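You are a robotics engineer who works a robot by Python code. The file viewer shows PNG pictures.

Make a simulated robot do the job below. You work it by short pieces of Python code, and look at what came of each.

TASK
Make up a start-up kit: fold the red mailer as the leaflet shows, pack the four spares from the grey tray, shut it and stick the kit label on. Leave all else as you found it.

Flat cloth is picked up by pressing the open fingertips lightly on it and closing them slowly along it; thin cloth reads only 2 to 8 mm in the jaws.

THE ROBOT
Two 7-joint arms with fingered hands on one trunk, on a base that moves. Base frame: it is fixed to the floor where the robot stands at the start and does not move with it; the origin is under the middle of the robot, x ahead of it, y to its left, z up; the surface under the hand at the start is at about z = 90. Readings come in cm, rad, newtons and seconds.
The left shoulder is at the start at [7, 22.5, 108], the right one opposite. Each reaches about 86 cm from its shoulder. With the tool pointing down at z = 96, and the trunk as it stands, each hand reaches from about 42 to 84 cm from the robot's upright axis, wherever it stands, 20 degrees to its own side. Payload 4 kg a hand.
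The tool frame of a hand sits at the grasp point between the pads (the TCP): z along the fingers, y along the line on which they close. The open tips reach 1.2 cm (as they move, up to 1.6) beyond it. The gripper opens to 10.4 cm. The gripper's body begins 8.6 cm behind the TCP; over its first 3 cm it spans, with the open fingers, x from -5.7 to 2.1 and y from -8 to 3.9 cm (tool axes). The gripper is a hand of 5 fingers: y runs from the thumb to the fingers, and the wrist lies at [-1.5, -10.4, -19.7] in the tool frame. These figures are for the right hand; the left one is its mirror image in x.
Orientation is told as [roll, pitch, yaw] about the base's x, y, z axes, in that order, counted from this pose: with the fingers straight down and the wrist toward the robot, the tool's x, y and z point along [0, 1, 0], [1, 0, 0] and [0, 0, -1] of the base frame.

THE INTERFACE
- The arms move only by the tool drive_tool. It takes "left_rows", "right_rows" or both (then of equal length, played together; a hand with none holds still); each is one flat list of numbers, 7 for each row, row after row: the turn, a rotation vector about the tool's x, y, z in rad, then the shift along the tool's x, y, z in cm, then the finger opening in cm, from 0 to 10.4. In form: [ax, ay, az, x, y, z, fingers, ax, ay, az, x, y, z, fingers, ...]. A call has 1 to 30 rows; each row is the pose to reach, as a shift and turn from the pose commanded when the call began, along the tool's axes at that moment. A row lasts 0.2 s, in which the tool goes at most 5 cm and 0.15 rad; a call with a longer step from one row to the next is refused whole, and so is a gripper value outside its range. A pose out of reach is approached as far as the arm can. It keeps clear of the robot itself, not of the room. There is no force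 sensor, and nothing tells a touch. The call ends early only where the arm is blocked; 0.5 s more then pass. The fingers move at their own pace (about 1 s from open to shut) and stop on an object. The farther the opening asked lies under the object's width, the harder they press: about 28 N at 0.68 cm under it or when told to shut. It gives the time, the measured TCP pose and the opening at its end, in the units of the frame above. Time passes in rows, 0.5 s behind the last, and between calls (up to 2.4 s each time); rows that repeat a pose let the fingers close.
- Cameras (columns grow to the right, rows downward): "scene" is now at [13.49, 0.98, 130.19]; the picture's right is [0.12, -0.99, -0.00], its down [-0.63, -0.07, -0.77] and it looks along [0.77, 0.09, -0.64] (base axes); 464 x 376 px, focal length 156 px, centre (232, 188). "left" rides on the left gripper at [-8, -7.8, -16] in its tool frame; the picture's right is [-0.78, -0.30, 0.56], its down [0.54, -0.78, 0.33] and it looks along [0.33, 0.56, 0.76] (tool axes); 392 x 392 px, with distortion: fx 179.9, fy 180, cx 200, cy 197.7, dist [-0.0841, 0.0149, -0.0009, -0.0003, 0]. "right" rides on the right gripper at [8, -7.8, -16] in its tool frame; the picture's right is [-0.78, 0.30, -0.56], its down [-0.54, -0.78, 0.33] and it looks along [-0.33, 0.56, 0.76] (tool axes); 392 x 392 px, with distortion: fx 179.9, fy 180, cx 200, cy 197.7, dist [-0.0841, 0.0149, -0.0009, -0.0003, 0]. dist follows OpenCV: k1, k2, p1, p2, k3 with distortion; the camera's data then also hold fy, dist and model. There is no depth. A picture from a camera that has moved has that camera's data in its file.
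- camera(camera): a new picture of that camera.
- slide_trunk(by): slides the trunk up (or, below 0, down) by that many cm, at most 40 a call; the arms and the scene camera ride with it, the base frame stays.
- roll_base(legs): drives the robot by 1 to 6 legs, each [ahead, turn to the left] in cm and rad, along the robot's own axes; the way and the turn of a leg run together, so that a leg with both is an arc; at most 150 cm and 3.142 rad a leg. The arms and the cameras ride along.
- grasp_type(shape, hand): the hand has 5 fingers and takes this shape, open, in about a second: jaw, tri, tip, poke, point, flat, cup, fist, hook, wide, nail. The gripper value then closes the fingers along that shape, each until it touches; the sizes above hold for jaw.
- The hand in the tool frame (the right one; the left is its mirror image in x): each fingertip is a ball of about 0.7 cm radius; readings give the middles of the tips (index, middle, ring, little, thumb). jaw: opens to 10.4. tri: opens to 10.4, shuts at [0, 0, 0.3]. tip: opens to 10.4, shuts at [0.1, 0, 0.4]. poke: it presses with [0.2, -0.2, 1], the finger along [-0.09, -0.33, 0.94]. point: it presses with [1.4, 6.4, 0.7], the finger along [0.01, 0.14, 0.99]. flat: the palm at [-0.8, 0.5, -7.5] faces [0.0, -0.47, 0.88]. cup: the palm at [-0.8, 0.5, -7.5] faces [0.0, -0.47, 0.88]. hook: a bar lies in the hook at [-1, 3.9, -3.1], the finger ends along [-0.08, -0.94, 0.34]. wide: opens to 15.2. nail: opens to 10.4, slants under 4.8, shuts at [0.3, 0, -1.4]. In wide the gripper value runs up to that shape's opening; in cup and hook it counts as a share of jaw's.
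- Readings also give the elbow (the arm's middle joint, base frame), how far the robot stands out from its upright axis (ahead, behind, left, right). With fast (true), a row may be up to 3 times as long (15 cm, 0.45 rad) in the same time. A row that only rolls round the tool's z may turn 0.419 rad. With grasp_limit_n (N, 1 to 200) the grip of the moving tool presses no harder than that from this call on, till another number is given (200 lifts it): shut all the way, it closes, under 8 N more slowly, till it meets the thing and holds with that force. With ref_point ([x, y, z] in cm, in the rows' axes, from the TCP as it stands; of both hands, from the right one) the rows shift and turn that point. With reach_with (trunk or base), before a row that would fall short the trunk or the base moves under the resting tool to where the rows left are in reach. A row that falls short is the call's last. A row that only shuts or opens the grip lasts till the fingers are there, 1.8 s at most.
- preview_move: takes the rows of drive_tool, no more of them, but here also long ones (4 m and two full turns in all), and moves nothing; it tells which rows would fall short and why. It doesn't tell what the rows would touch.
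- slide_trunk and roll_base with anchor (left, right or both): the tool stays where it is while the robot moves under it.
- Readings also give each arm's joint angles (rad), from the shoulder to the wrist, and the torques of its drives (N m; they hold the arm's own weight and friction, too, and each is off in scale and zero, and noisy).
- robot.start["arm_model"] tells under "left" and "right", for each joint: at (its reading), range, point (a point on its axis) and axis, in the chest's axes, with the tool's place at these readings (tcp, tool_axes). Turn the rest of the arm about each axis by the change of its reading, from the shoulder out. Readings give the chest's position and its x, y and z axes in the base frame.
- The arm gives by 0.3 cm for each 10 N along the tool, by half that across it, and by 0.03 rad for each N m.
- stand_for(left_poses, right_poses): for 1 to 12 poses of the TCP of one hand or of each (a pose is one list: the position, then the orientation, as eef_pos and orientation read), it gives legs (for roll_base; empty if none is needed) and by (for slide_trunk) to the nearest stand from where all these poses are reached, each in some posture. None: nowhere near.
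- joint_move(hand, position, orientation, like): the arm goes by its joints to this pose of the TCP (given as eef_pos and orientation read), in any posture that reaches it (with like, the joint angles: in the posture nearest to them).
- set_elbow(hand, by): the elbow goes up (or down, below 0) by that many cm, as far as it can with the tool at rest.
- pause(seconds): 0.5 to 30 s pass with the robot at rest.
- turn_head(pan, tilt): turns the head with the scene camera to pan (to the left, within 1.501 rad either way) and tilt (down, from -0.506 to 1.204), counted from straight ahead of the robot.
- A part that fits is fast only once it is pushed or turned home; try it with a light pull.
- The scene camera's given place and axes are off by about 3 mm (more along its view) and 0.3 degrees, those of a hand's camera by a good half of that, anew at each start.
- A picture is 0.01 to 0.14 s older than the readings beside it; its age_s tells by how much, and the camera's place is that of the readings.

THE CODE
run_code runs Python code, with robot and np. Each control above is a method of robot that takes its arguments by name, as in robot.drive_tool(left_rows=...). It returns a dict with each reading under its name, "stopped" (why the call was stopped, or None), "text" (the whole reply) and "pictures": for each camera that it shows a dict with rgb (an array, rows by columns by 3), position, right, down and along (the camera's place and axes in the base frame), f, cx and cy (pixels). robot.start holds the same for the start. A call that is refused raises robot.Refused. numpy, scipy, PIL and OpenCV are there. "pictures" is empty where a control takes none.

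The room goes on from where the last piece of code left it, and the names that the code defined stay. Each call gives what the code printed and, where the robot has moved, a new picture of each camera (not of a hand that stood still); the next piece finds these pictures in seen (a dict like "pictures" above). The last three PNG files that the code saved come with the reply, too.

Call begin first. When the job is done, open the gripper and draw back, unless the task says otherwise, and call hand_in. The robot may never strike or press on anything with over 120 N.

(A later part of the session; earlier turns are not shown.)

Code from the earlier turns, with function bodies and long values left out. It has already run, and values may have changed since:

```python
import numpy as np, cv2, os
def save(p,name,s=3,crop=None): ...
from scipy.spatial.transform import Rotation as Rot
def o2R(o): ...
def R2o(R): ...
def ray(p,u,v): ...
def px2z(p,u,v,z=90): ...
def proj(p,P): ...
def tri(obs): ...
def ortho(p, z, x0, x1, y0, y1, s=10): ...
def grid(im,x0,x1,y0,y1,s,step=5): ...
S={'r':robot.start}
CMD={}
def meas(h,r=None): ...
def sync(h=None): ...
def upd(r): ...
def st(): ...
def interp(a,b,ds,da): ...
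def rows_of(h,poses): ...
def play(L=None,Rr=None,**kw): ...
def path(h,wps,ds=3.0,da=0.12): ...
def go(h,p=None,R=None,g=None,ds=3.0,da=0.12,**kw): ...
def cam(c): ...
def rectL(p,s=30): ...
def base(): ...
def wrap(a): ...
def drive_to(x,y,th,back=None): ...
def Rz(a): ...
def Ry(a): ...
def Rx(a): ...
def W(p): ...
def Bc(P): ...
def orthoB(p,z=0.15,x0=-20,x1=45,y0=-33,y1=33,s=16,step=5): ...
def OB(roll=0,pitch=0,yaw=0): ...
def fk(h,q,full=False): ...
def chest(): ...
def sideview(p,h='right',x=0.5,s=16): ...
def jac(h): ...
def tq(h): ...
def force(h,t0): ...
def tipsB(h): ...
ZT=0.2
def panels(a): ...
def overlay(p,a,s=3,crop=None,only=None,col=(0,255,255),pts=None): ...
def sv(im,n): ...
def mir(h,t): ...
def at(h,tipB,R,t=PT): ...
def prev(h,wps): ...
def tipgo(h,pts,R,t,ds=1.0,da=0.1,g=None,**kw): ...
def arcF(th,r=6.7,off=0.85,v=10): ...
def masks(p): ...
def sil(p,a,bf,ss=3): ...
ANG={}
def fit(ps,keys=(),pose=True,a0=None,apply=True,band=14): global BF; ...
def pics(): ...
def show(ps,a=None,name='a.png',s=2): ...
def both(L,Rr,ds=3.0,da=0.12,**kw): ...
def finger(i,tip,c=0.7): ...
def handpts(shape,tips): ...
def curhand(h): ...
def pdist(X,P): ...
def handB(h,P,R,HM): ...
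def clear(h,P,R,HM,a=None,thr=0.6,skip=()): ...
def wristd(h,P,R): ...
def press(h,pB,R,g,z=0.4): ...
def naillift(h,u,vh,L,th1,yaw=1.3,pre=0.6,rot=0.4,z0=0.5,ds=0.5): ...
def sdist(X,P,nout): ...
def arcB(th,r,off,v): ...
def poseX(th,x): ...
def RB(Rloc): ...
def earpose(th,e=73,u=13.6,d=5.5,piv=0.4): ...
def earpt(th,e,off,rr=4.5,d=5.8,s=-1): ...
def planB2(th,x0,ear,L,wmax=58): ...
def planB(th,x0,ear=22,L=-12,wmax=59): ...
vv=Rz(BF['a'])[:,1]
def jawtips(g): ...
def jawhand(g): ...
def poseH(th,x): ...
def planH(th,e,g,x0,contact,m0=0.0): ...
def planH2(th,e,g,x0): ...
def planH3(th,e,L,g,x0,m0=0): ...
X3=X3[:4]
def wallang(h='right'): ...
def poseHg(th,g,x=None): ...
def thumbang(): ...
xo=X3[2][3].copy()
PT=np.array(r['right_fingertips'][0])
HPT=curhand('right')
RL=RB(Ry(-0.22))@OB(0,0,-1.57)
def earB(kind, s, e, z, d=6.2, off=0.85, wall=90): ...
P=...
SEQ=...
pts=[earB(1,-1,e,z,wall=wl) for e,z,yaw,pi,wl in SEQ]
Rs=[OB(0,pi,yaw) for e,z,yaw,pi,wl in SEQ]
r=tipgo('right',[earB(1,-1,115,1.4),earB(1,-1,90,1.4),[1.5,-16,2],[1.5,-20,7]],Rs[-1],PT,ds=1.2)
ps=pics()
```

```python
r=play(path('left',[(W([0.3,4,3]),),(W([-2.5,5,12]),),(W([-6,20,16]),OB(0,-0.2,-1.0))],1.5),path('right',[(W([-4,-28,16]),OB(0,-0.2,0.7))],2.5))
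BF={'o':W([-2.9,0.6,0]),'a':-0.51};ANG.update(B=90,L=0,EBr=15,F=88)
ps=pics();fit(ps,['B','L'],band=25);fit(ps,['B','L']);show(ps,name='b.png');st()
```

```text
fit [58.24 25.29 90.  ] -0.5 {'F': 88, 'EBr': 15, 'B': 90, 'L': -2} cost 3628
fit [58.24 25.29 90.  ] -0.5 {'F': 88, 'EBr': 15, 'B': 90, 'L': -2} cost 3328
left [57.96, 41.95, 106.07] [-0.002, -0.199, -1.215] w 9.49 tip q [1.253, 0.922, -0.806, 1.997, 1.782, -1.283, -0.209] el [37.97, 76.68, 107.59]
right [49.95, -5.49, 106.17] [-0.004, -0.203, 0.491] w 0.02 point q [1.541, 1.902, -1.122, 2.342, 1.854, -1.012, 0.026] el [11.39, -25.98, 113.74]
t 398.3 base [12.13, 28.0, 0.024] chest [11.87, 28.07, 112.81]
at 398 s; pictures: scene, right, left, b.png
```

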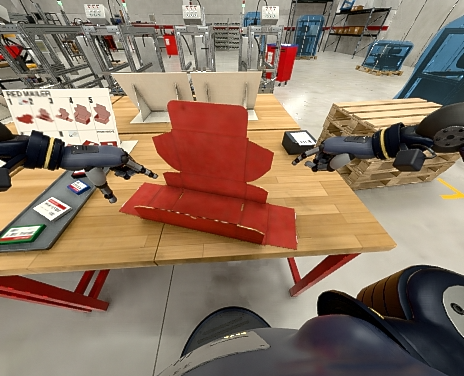

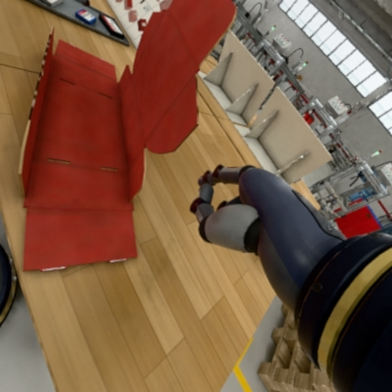

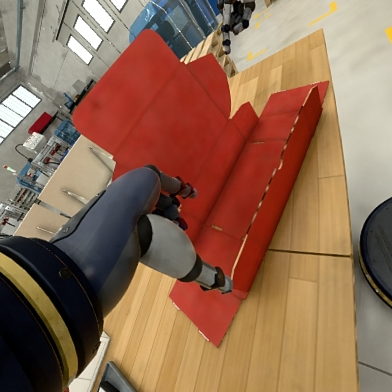

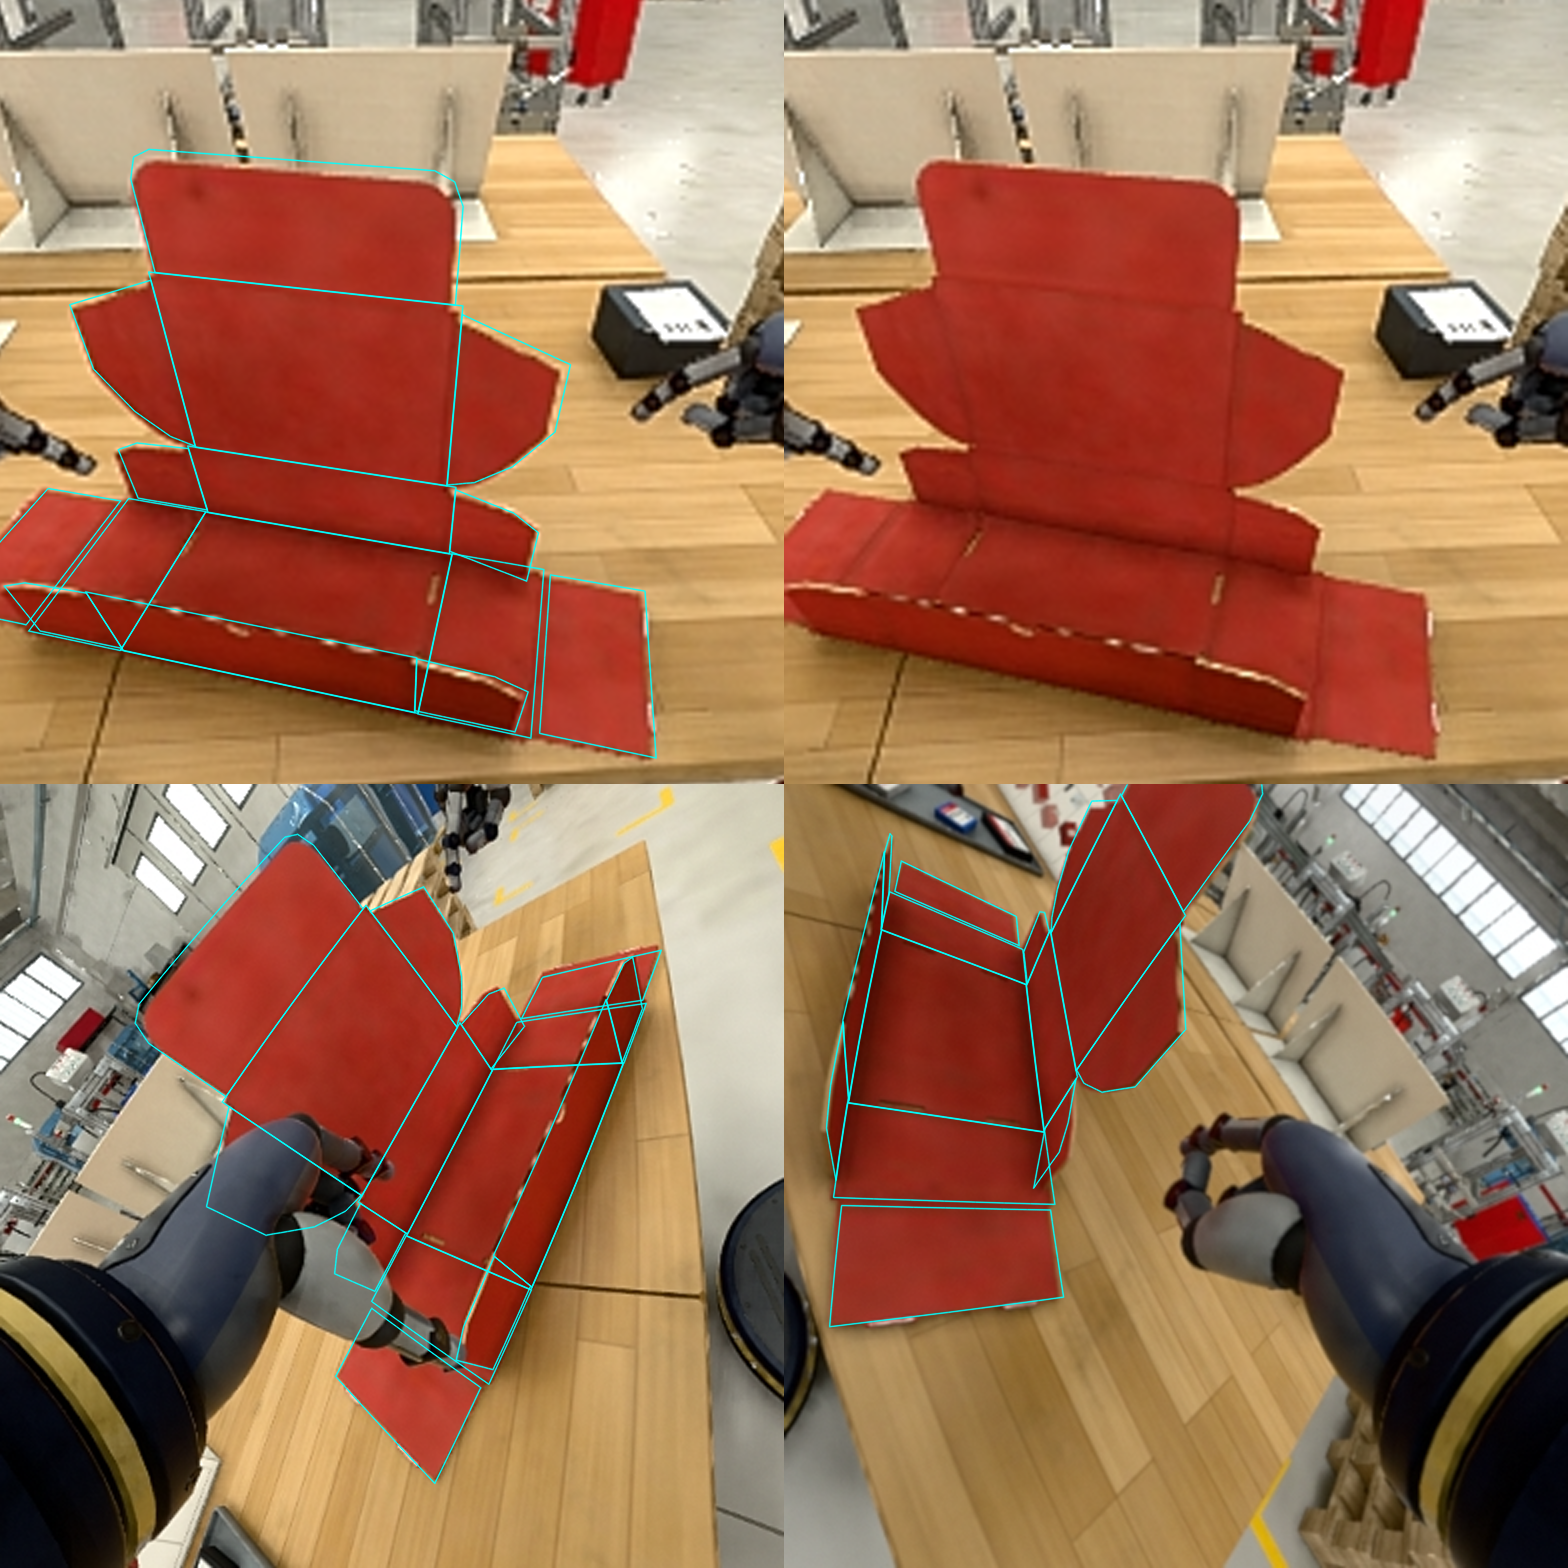

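```python
ANG.update(B=90,L=0,EBr=6,F=86)
r=go('left',W([-14,22,18]),OB(0,-0.2,-0.5))
r=upd(robot.roll_base(legs=[[0,-0.234]]));sync();r=upd(robot.turn_head(pan=0.0,tilt=0.8))
r=upd(robot.grasp_type(shape='jaw',hand='left'));CMD['left'][2]=10.4
RL=OB(0,-0.06,0);P=W([-8.5,4,6.6]);print(wristd('left',P,RL))
BFn={'o':np.array([60.3,18.0,90.]),'a':-0.21}
Pn=BFn['o']+Rz(BFn['a'])@np.array([-8.5,4,6.7]);Rn=Rz(BFn['a'])@o2R([0,-0.06,0]);print(wristd('left',Pn,Rn))
prev('left',[(P+[0,0,6],RL),(P,RL),(Pn,Rn)])
r=go('left',P+[0,0,6],RL,g=4);ps=pics();fit(ps,['B']);show(ps,name='b.png');st()
```

```text
21.8
28.0
left hand would fall short: row 1, 2 (row 1: joint 4 at its end (1 is at the shoulder); short by 1.0 cm and 0.052 rad; another posture of the arm reaches the last pose; with reach_with the robot looks for a place from which the rows are in reach)
left fingertips at the last pose, as now bent (base frame): [[58.2, 21.8, 96.6], [58.6, 23.5, 96.5], [58.6, 25.1, 96.8], [58.9, 26.7, 98.7], [47.0, 24.8, 96.1]]
fit [58.09 25.44 90.  ] -0.508 {'F': 86, 'EBr': 6, 'B': 88} cost 3844
left [53.01, 32.85, 102.7] [-0.004, -0.063, -0.535] w 4.1 jaw q [1.381, 0.899, -0.937, 2.51, 1.213, -1.696, 1.141] el [50.12, 68.08, 109.81]
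right [40.61, -13.55, 106.19] [-0.005, -0.204, 0.248] w 0.02 point q [1.539, 1.902, -1.122, 2.342, 1.855, -1.011, 0.024] el [-1.71, -24.52, 113.73]
t 405.2 base [11.84, 27.68, -0.214] chest [11.87, 28.08, 112.81]
at 405 s; pictures: scene, right, left, b.png
```

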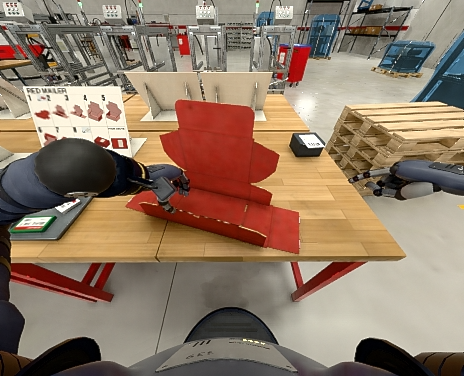

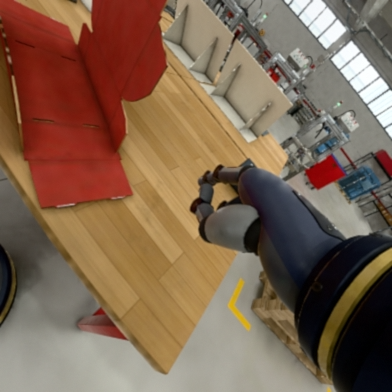

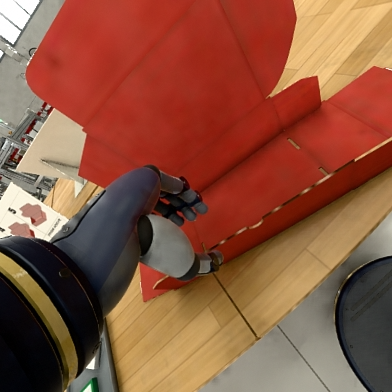

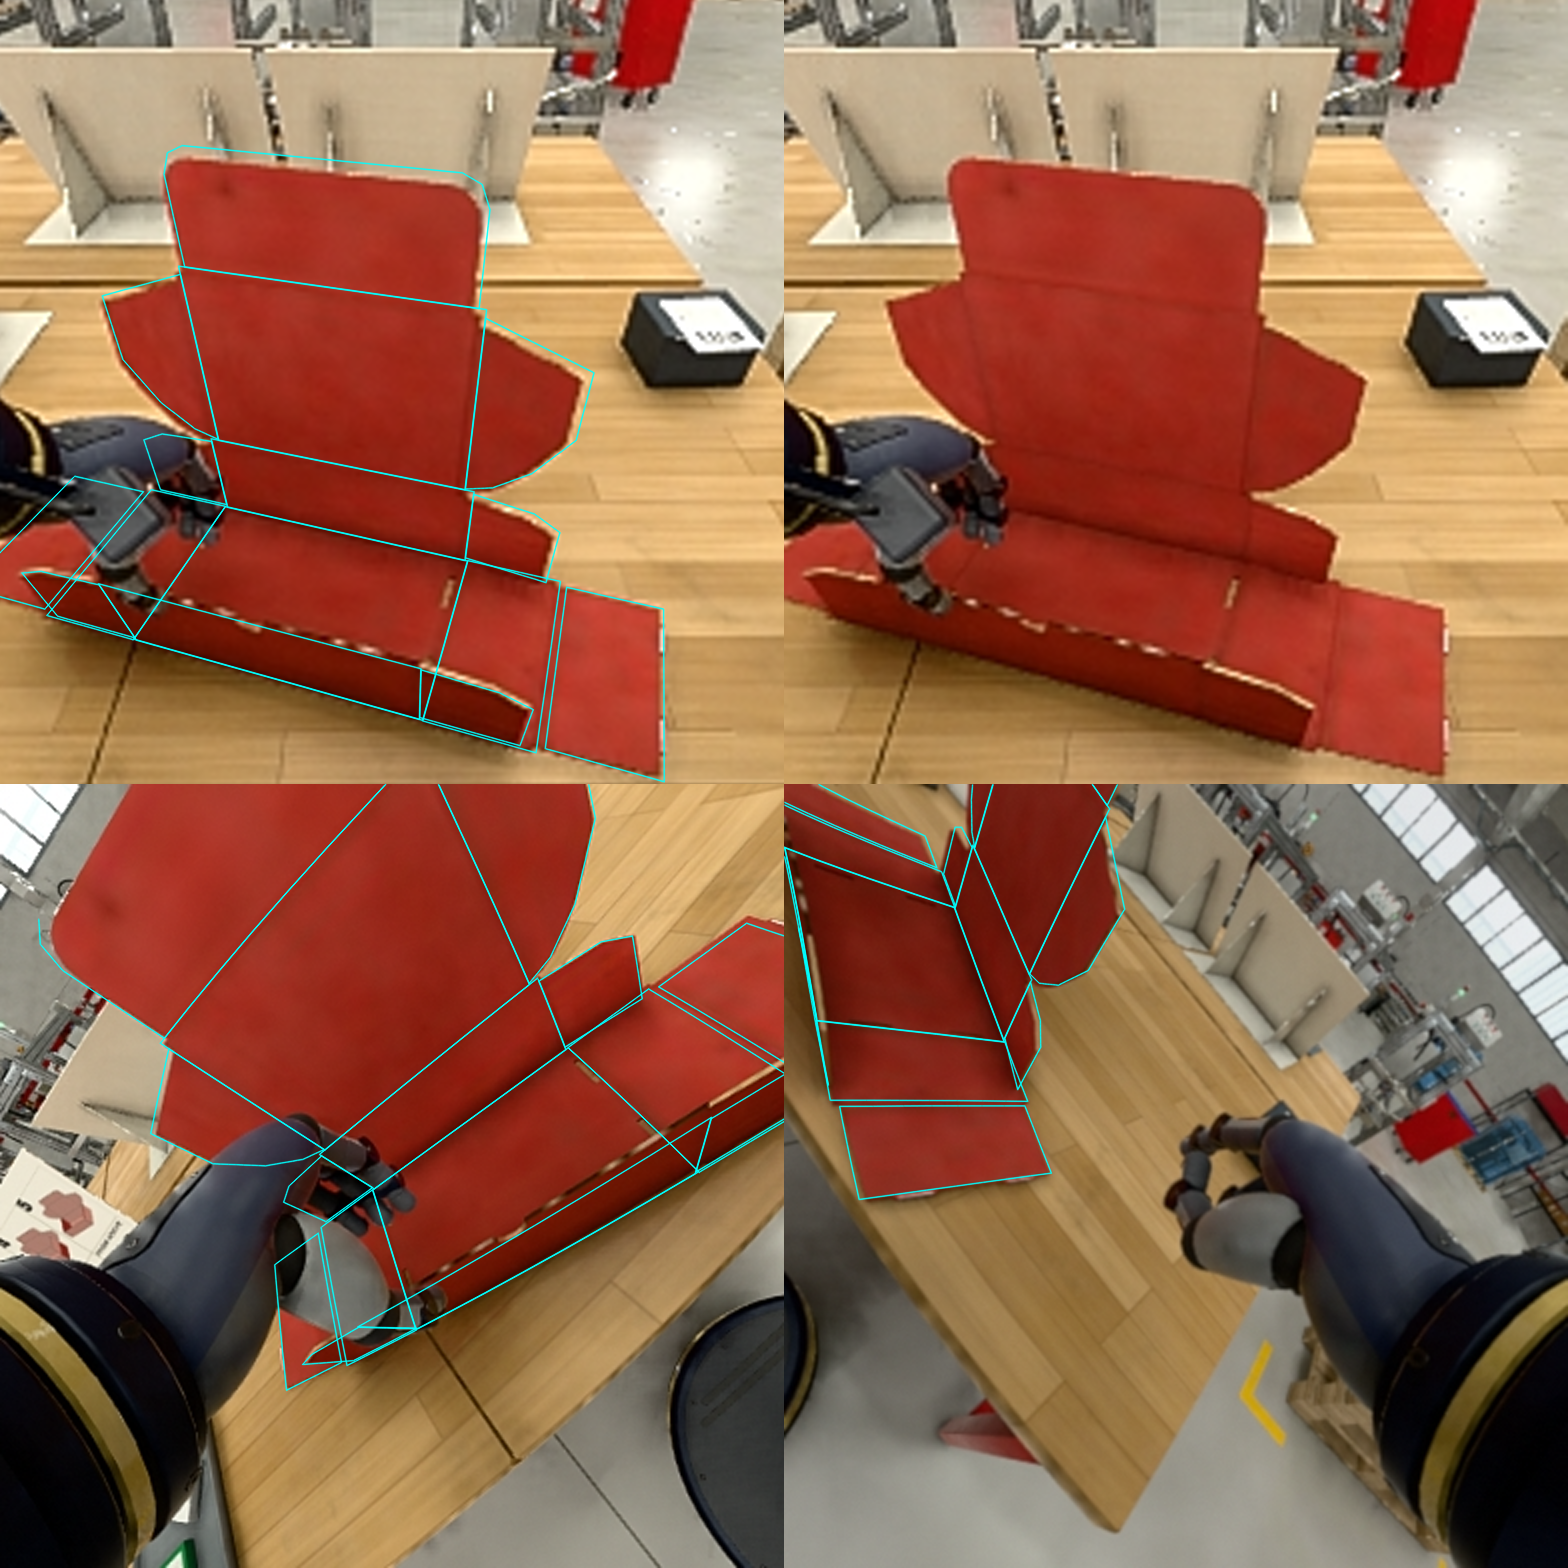

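```python
DIM=dict(uB=16.5,uL=31.8,uT=39.3,wW=18.7,vL=11.2,vT=10.7,wt=28.2,uF=16.25)
def panels(a):
    g=lambda k: np.radians(a.get(k,0.));out={};D=DIM
    def hinge(pt,ax,ang):
        R=Rot.from_rotvec(np.array(ax,float)*ang).as_matrix();pt=np.array([pt[0],pt[1],ZT]);T=np.eye(4);T[:3,:3]=R;T[:3,3]=pt-R@pt;return T
    def add(n,T,pts): 
        P=np.array([[x,y,ZT,1] for x,y in pts]);out[n]=(P@T.T)[:,:3]
    I=np.eye(4);uB,uL,uT,vL,vT,uF=D['uB'],D['uL'],D['uT'],D['vL'],D['vT'],D['uF']
    add('base',I,[(-8.05,-12.3),(8.05,-12.3),(8.05,12.3),(-8.05,12.3)])
    TF=hinge((-8.05,0),(0,1,0),g('F'));add('F',TF,[(-8.05,-12.05),(-uF,-12.05),(-uF,12.05),(-8.05,12.05)])
    TB=hinge((8.05,0),(0,-1,0),g('B'));add('B',TB,[(8.05,-12.05),(uB,-12.05),(uB,12.05),(8.05,12.05)])
    TL=TB@hinge((uB,0),(0,-1,0),g('L'));add('L',TL,[(uB,-vL),(uL,-vL),(uL,vL),(uB,vL)])
    TT=TL@hinge((uL,0),(0,-1,0),g('T'));add('T',TT,[(uL,-vT),(uT-1.8,-vT),(uT-.5,-vT+.6),(uT,-vT+1.8),(uT,vT-1.8),(uT-.5,vT-.6),(uT-1.8,vT),(uL,vT)])
    for s,n in ((1,'l'),(-1,'r')):
        add('EF'+n,TF@hinge((0,12.05*s),(s,0,0),g('EF'+n)),[(-8.4,12.05*s),(-8.4,19.5*s),(-14.7,19.5*s),(-15.8,17.2*s),(-16.1,12.05*s)])
        add('EB'+n,TB@hinge((0,12.05*s),(s,0,0),g('EB'+n)),[(8.4,12.05*s),(8.4,19.5*s),(14.7,19.5*s),(15.9,17.2*s),(16.2,12.05*s)])
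        add('W'+n,TL@hinge((0,vL*s),(s,0,0),g('W'+n)),[(uB+.1,vL*s),(uB+.8,13.4*s),(uB+2.9,16.1*s),(uB+6.6,D['wW']*s),(D['wt'],D['wW']*s),(uL-.7,vL*s)])
        TS=hinge((0,12.3*s),(s,0,0),g('S'+n));add('S'+n,TS,[(-8.1,12.3*s),(-8.1,20.7*s),(8.1,20.7*s),(8.1,12.3*s)])
        TI=TS@hinge((0,20.7*s),(s,0,0),g('I'+n)/2)@hinge((0,21.3*s),(s,0,0),g('I'+n)/2);add('I'+n,TI,[(-7.6,21.3*s),(-7.6,29.5*s),(7.6,29.5*s),(7.6,21.3*s)])
    return out
fit(ps,['B','L']);show(ps,name='a.png')
RL=OB(0,-0.06,0);P=W([-8.5,-3.5,6.5]);Pn=BFn['o']+Rz(BFn['a'])@np.array([-8.5,-3.5,6.55])
r=go('left',P+[0,0,6],RL,g=4);r=go('left',P,ds=1.5);r=go('left',g=0,grasp_limit_n=20);print(r['left_width'])
r=go('left',Pn,Rn,ds=0.8,da=0.03);r=go('left',g=4);r=go('left',Pn+[0,0,8],ds=2)
BF=dict(BFn);r=go('left',W([-6,16,17]),OB(0,-0.1,-0.9));r=go('right',W([-6,-24,17]),OB(0,-0.1,0.9))
ps=pics();fit(ps,['B','L']);show(ps,name='b.png');st()
```

```text
fit [58.09 25.44 90.  ] -0.506 {'F': 86, 'EBr': 6, 'B': 88, 'L': 0} cost 2999
left err [-0.05 -0.01  6.15] 0.031
left err [-0.05 -0.02  6.14] 0.031
0.0
left err [-0.2   0.21  6.33] 0.036
left err [-0.2   0.23  6.33] 0.036
left err [-0.21  0.    6.39] 0.036
left err [ 0.56 -0.15  6.5 ] 0.031
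fit [58.25 25.35 90.  ] -0.5 {'F': 86, 'EBr': 6, 'B': 88, 'L': 0} cost 3113
left [58.32, 34.7, 113.49] [-0.004, -0.102, -1.139] w 3.95 jaw q [1.733, 1.066, -1.091, 2.058, 1.838, -1.332, 0.175] el [46.31, 72.56, 116.62]
right [49.39, -4.47, 106.88] [0.002, -0.101, 0.692] w 0.02 point q [1.525, 1.33, -1.075, 2.115, 1.866, -1.215, -0.077] el [16.22, -28.47, 113.14]
t 419.1 base [11.84, 27.68, -0.214] chest [11.94, 28.14, 112.7]
at 419 s; pictures: scene, right, left, a.png, b.png
```

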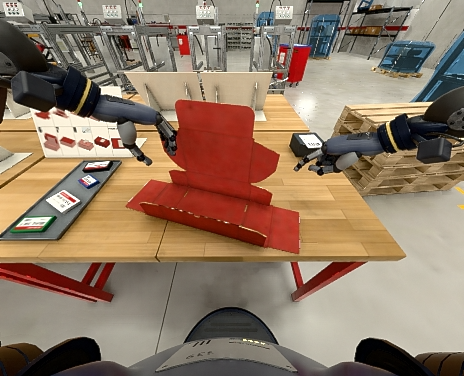

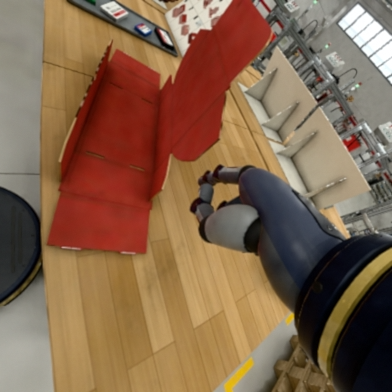

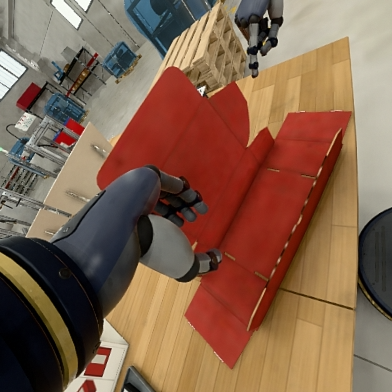

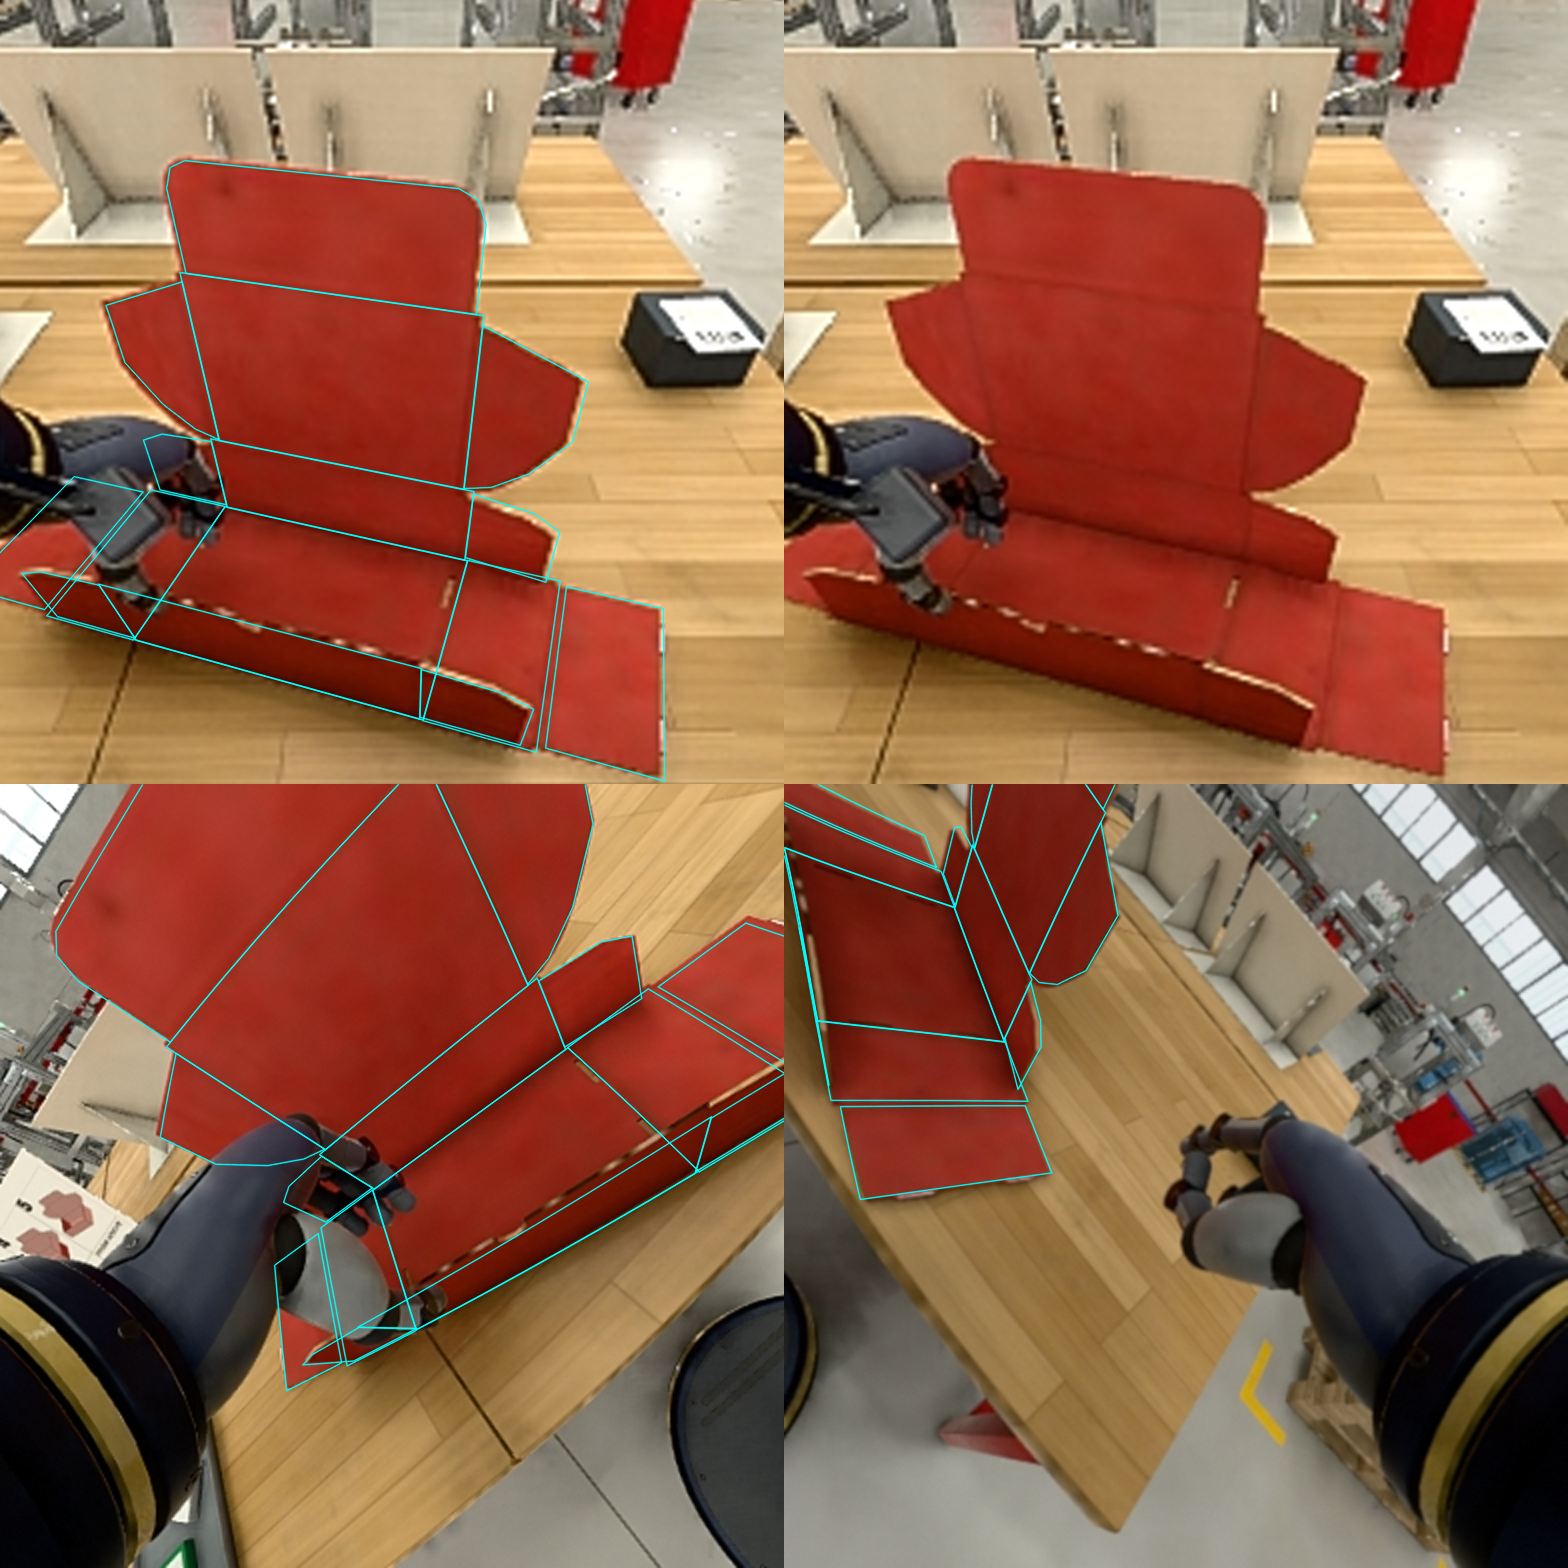

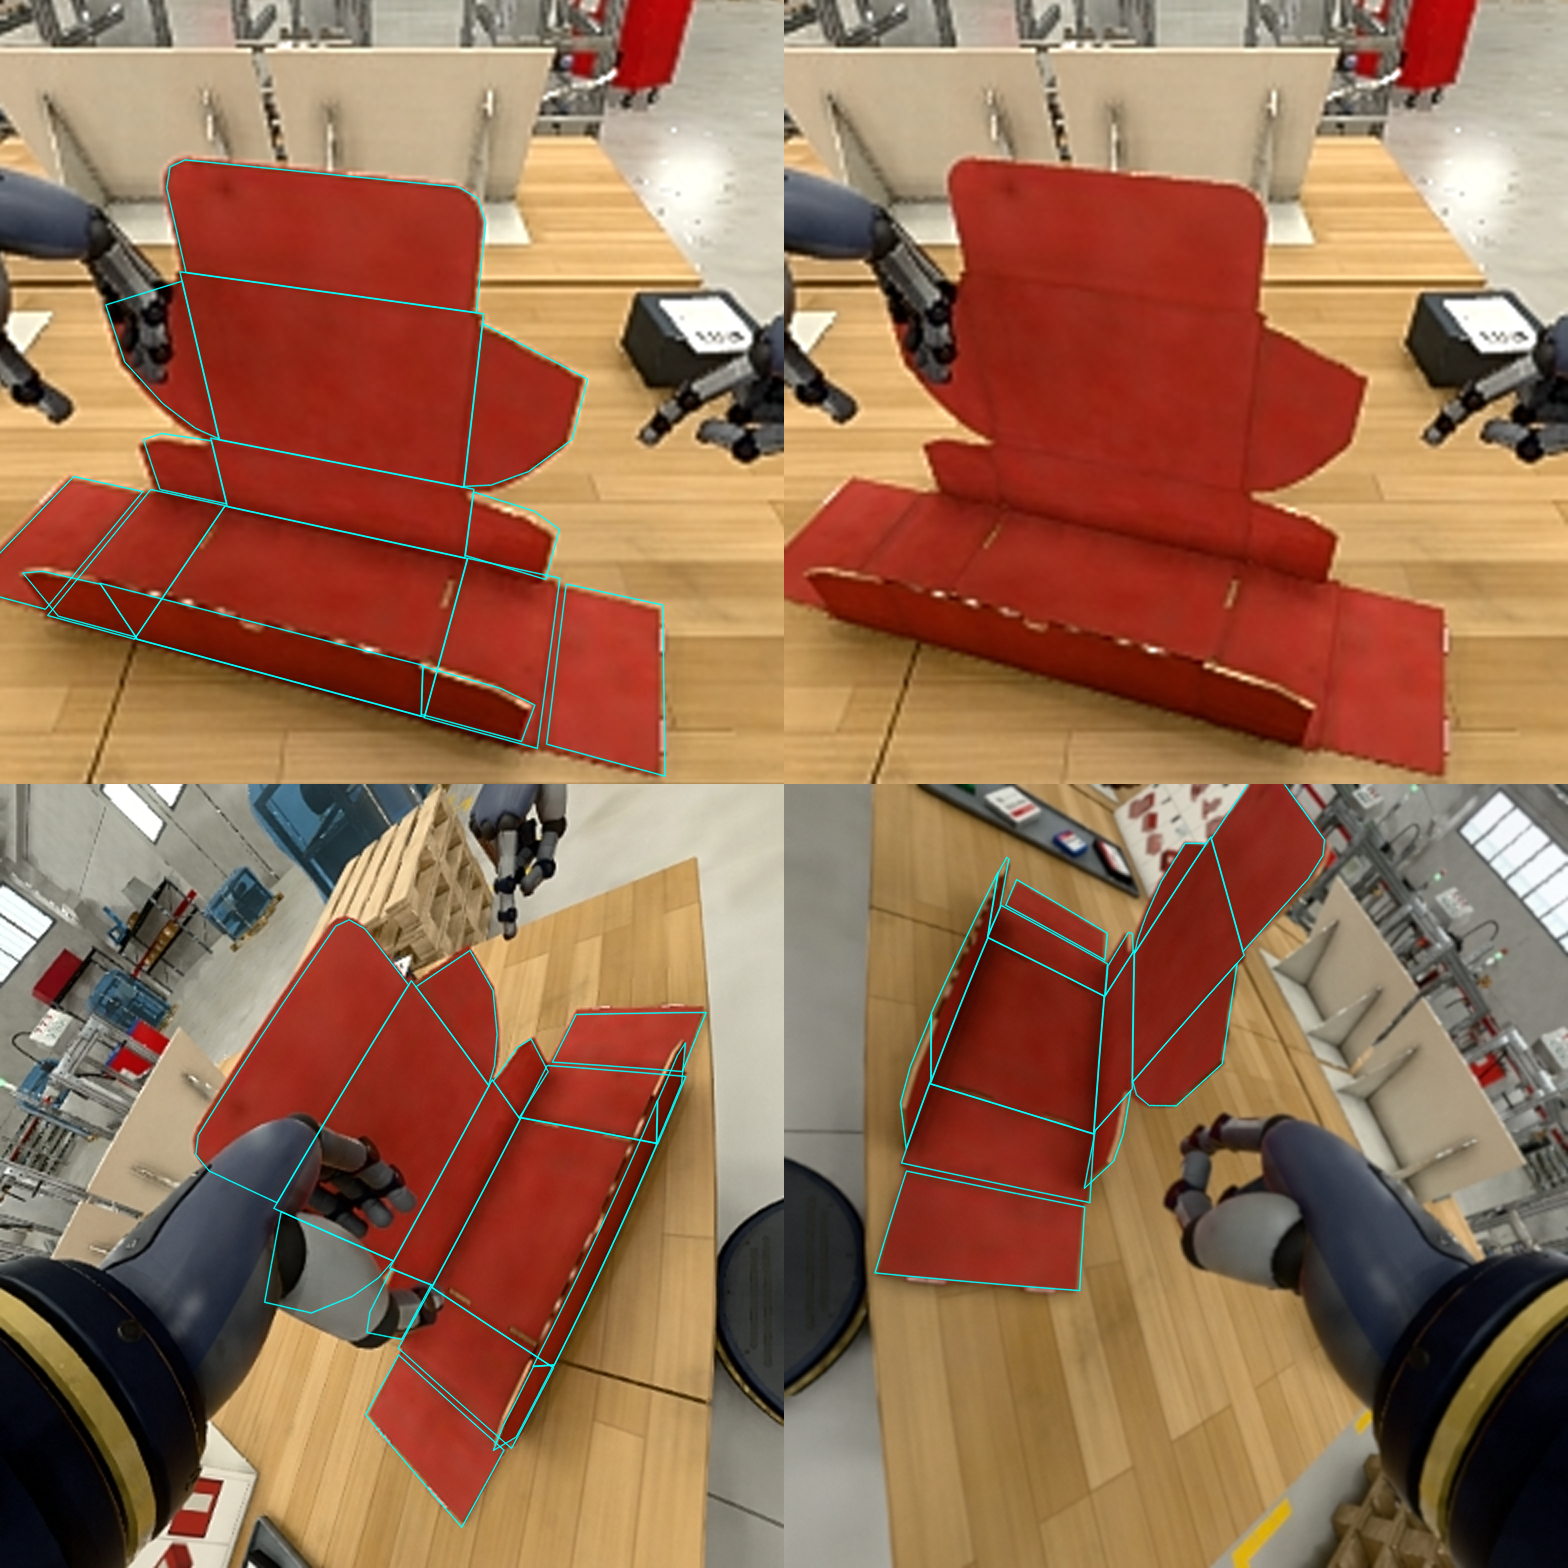

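```python
class Short(Exception): pass
_play=play
def play(L=None,Rr=None,**kw):
    n=max(len(L or []),len(Rr or []))
    if L: L=L+[L[-1]]*(n-len(L))
    if Rr: Rr=Rr+[Rr[-1]]*(n-len(Rr))
    for i in range(0,n,30):
        a=dict(kw)
        if L: a['left_rows']=rows_of('left',L[i:i+30])
        if Rr: a['right_rows']=rows_of('right',Rr[i:i+30])
        r=upd(robot.drive_tool(**a));bad=bool(r.get('stopped'))
        extra=[l for l in r['text'].split('\n') if not l.startswith(('time','left_','right_','trunk travel','robot x','stands out','chest','head pan','at '))]
        if any(e.strip() for e in extra): print('TEXT:',' | '.join(extra)[:500]); bad=bad or any('short' in e or 'block' in e for e in extra)
        for h,Q in (('left',L),('right',Rr)):
            if Q:
                q=Q[i:i+30][-1]; CMD[h]=[np.array(q[0]),np.array(q[1]),q[2]]
                p,R=meas(h); e=np.linalg.norm(p-q[0]); ea=np.linalg.norm(Rot.from_matrix(R.T@q[1]).as_rotvec())
                if e>0.6 or ea>0.04: print(h,'err',np.round(p-q[0],2),round(ea,3))
                if e>3: bad=True
        if bad:
            for h,Q in (('left',L),('right',Rr)):
                if Q: sync(h)
            raise Short(r['text'][:600])
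    return r
sync();CMD['left'][2]=4
r=upd(robot.roll_base(legs=[[-5,0]]));sync();st()
RL=OB(0,-0.06,0);P=W([-8.5,-3.5,6.5]);Pn=BFn['o']+Rz(BFn['a'])@np.array([-8.5,-3.5,6.55]);print(wristd('left',P,RL))
prev('left',[(P+[0,0,6],RL),(P,RL),(Pn,Rn)])
r=go('left',P+[0,0,6],RL,g=4);r=go('left',P,ds=1.5);r=go('left',g=0,grasp_limit_n=20);print(r['left_width'],np.round(tipsB('left'),1).tolist())
r=go('left',Pn,Rn,ds=0.8,da=0.03);r=go('left',g=4);r=go('left',Pn+[0,0,8],ds=2)
BF=dict(BFn);r=both([(W([-6,18,17]),OB(0,-0.1,-0.9))],[(W([-6,-24,17]),OB(0,-0.1,0.9))])
ps=pics();fit(ps,['B','L']);show(ps,name='b.png');st()
```

```text
left [53.41, 35.76, 113.42] [-0.004, -0.102, -1.141] w 3.95 jaw q [1.733, 1.066, -1.091, 2.058, 1.838, -1.332, 0.175] el [41.24, 73.41, 116.4]
right [44.45, -3.44, 106.87] [0.003, -0.1, 0.69] w 0.02 point q [1.525, 1.33, -1.075, 2.117, 1.866, -1.215, -0.077] el [11.06, -27.15, 113.29]
t 420.6 base [6.79, 28.82, -0.215] chest [7.04, 29.18, 112.77]
26.8
every row is in reach
left fingertips at the last pose, as now bent (base frame): [[53.7, 15.2, 96.3], [54.1, 16.9, 96.3], [54.4, 18.6, 96.7], [55.0, 20.0, 98.0], [48.5, 16.9, 96.1]]
TEXT: left joints allow a turn about the tool's z of: [4.189, -2.443]
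TEXT: left joints allow a turn about the tool's z of: [4.189, -1.571]
TEXT: left joints allow a turn about the tool's z of: [4.189, -1.571]
0.0 [[-8.3, -4.3, 5.9], [-8.1, -2.7, 5.9], [-8.3, -0.8, 6.2], [-8.5, 0.6, 7.5], [-9.6, -3.7, 5.8]]
TEXT: left joints allow a turn about the tool's z of: [4.363, -1.745]
TEXT: left joints allow a turn about the tool's z of: [4.363, -1.745]
TEXT: left joints allow a turn about the tool's z of: [4.189, -1.745]
TEXT: left joints allow a turn about the tool's z of: [2.967, -3.316] | right joints allow a turn about the tool's z of: [3.316, -2.793]
fit [59.25 18.7  90.  ] -0.114 {'F': 86, 'EBr': 6, 'B': 88, 'L': 0} cost 3014
left [58.23, 37.17, 107.01] [0.003, -0.108, -1.114] w 4.0 jaw q [1.573, 1.126, -1.166, 2.019, 1.728, -1.18, 0.033] el [40.52, 74.36, 114.1]
right [49.26, -4.12, 106.95] [0.001, -0.099, 0.688] w 0.02 point q [1.51, 1.206, -1.094, 1.96, 1.812, -1.225, -0.127] el [15.36, -26.68, 113.49]
t 433.5 base [6.79, 28.82, -0.215] chest [6.86, 29.34, 113.23]
at 433 s; pictures: scene, right, left, b.png
```

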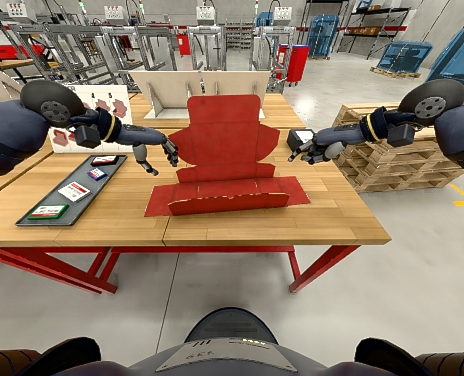

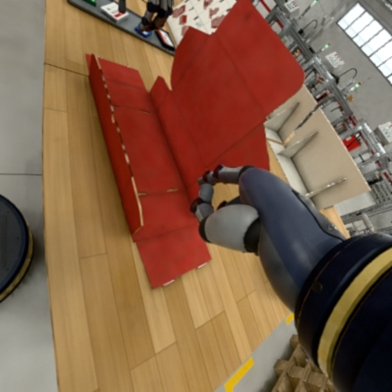

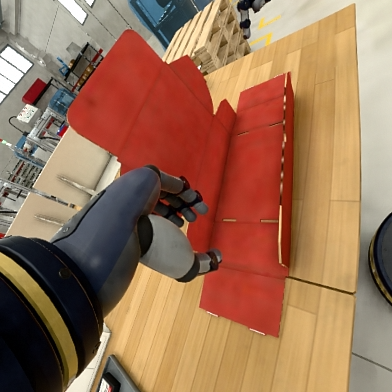

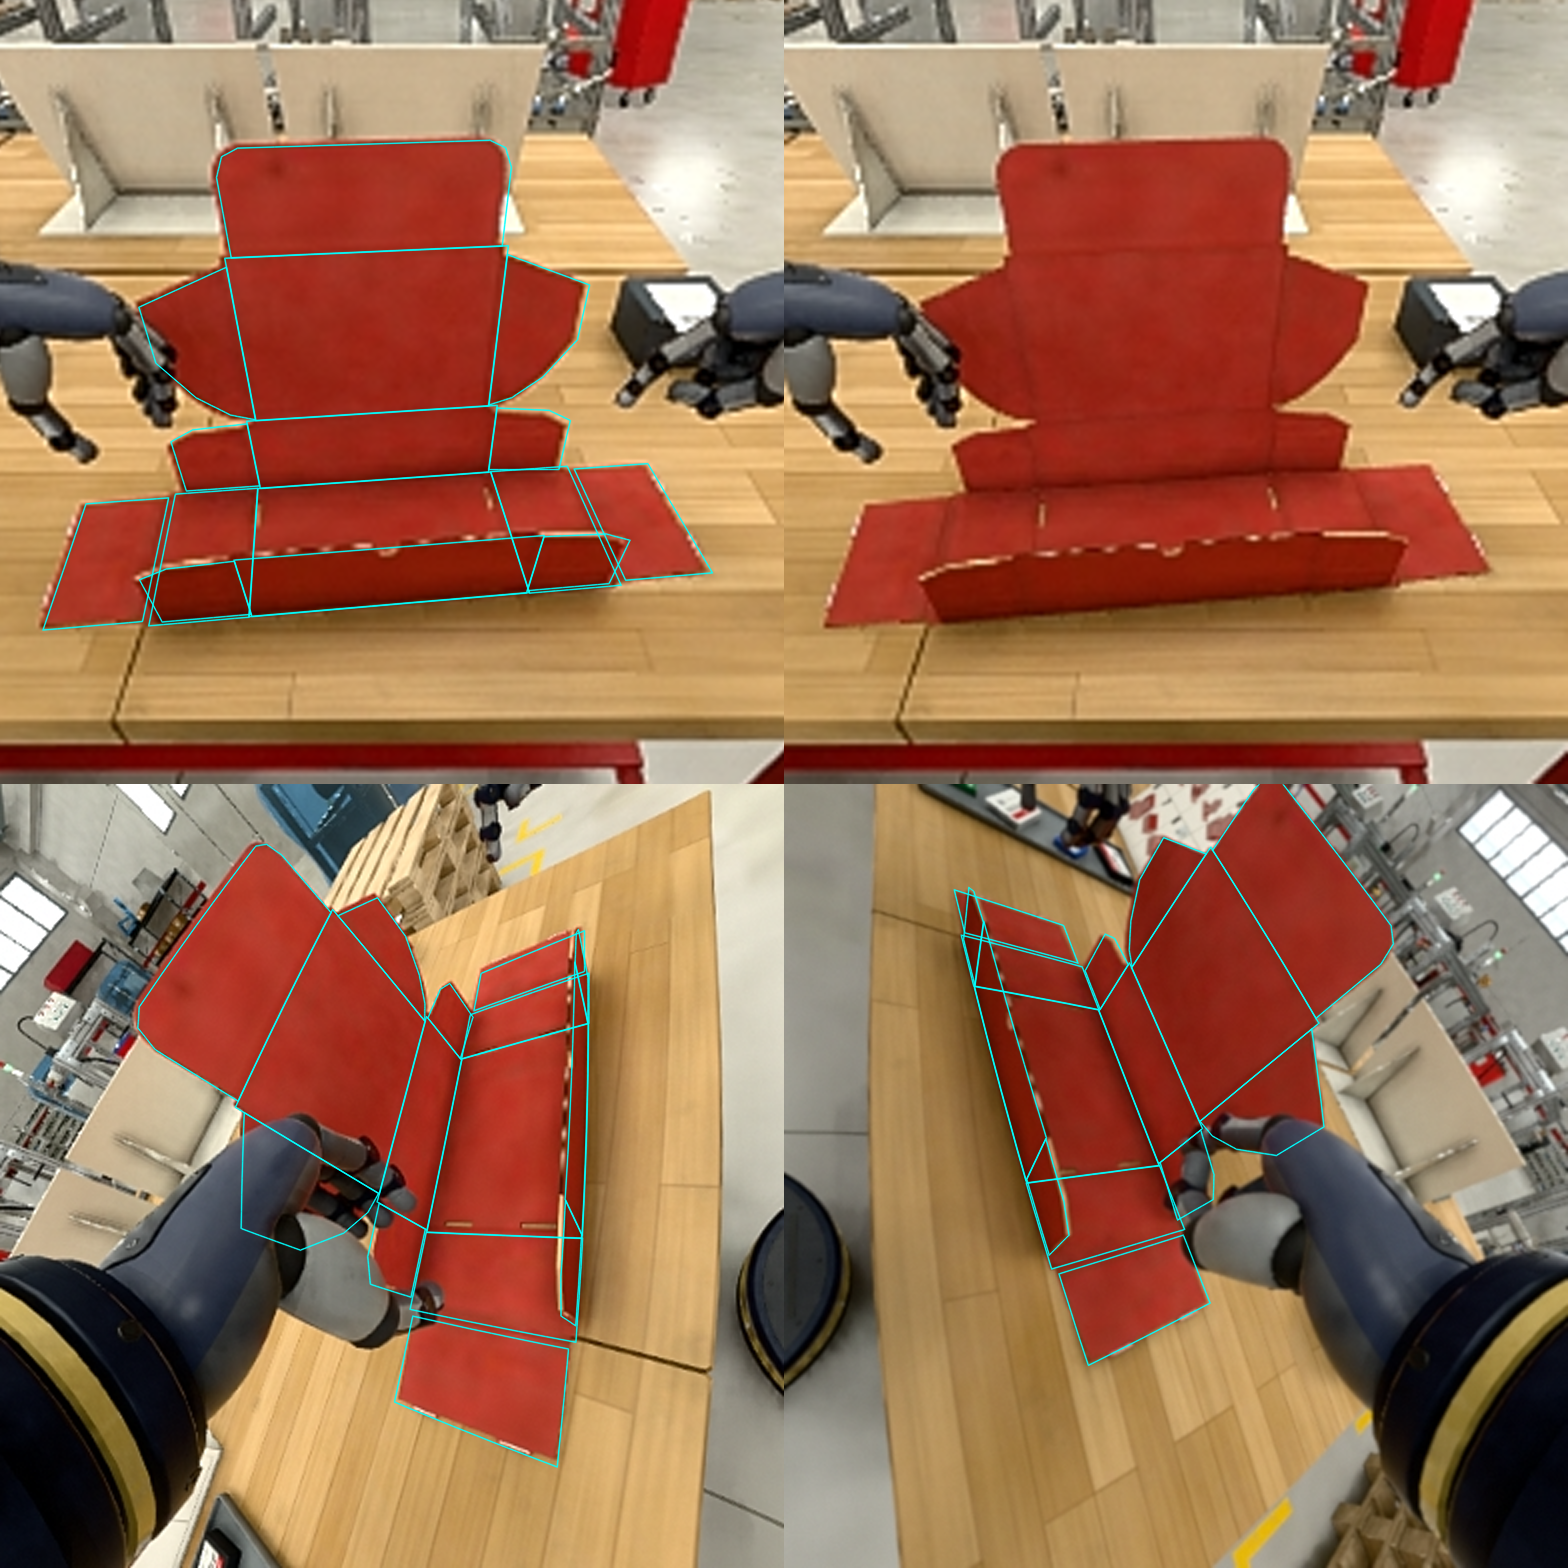

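```python
import builtins
def print(*a,**k):
    if a and a[0]=='TEXT:':
        t=' | '.join(x for x in a[1].split(' | ') if 'joints allow' not in x)
        if not t.strip(): return
        a=('TEXT:',t)
    builtins.print(*a,**k)
def hold(h,u,v,roll=0.2,z=-0.5,shape='tip',g=9.8,zt=12):
    s=1 if h=='left' else -1
    if S['r'][h+'_shape']!=shape: upd(robot.grasp_type(shape=shape,hand=h))
    R=RB(Ry(-roll))@OB(0,0,-s*1.57)
    go(h,W([u-1,v,zt]),R,g);go(h,W([u,v,2.2]),ds=2);t0=tq(h);go(h,W([u,v,z]),ds=0.7)
    print('hold',np.round(force(h,t0),1),np.round(tipsB(h)[[0,4]],1).tolist())
hold('left',2.3,1.5)
R=OB(0,-0.35,0.6)
r=tipgo('right',[[-12,-6,11],[-11,-6,6.5]],R,PT,ds=2.5)
def fang():
    t=tipsB('right')[0];d=np.array([-(t[0]+8.05),t[2]-ZT]);return np.degrees(np.arctan2(d[1],d[0])+np.arcsin(0.85/np.linalg.norm(d)))
r=tipgo('right',[arcF(t,r=6.5,v=-6) for t in (85,100,115,128,139)],R,PT,ds=0.8);print(fang())
r=tipgo('right',[arcF(t,r=6.5,v=-6) for t in (125,110,95,80)]+[[-12,-8,10]],R,PT,ds=0.8)
ps=pics();fit(ps,['B']);show(ps,dict(ANG,F=92),name='b.png')
SEQF=[(-8,2.6,0.85),(10,2.6,0.9),(25,2.6,1.0),(40,2.6,1.1),(55,2.6,1.2),(70,2.6,1.3),(85,2.6,1.4),(98,2.5,1.5),(110,2.1,1.55),(123,1.6,1.6),(136,1.2,1.65)]
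for e,z,yaw in SEQF:
    R=OB(0,-0.4,yaw);P=at('right',earB(-1,-1,e,z),R,PT);print(e,wristd('right',P,R),clear('right',P,R,HPT,dict(ANG,F=91,EFr=max(e,0)),thr=0.8))
```

```text
left err [-0.41 -0.04  1.43] 0.019
hold [-1.9  4.5 23.8] [[2.3, -4.1, 0.7], [2.1, 7.3, 0.7]]
TEXT: right hand out of reach, approached as far as the arm can: row 7 (row 7: joint 4 at its end (1 is at the shoulder); short by 2.0 cm and 0.035 rad)
right err [ 0.72 -3.31  6.4 ] 0.077
Traceback (most recent call last):
  File "code66", line 17, in <module>
    r=tipgo('right',[[-12,-6,11],[-11,-6,6.5]],R,PT,ds=2.5)
  File "code18", line 9, in tipgo
    return play(Q,None,**kw) if h=='left' else play(None,Q,**kw)
                                               ~~~~^^^^^^^^^^^^^
  File "code65", line 24, in play
    raise Short(r['text'][:600])
Short: time: 442.7
left_eef_pos: [61.36, 19.69, 91.06]
left_orientation: [0.216, -0.012, -1.681]
left_width: 9.77
left_shape: tip
left_fingertips: [[0.16, 5.26, 0.38], [0.85, -0.3, -5.54], [2.56, -0.62, -6.29], [3.54, -0.67, -6.77], [0.38, -5.87, 0.19]]
left_joint angles: [1.342, 0.581, -1.358, 1.682, 1.482, -0.995, -0.485]
left_joint torques: [5.05, 1.27, -1.97, -0.93, -0.31, -1.43, -0.21]
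left_elbow: [49.55, 59.67, 107.52]
right_eef_pos: [43.81, 6.72, 100.81]
right_orientation: [-0.011, -0.292, 0.539]
right_width: 0.02
right_shape: point
right_fingertips: [[1.32, 6.21, -0.02], [-1.01, -0.7, -5.68],
at 443 s; pictures: scene, right, left
```

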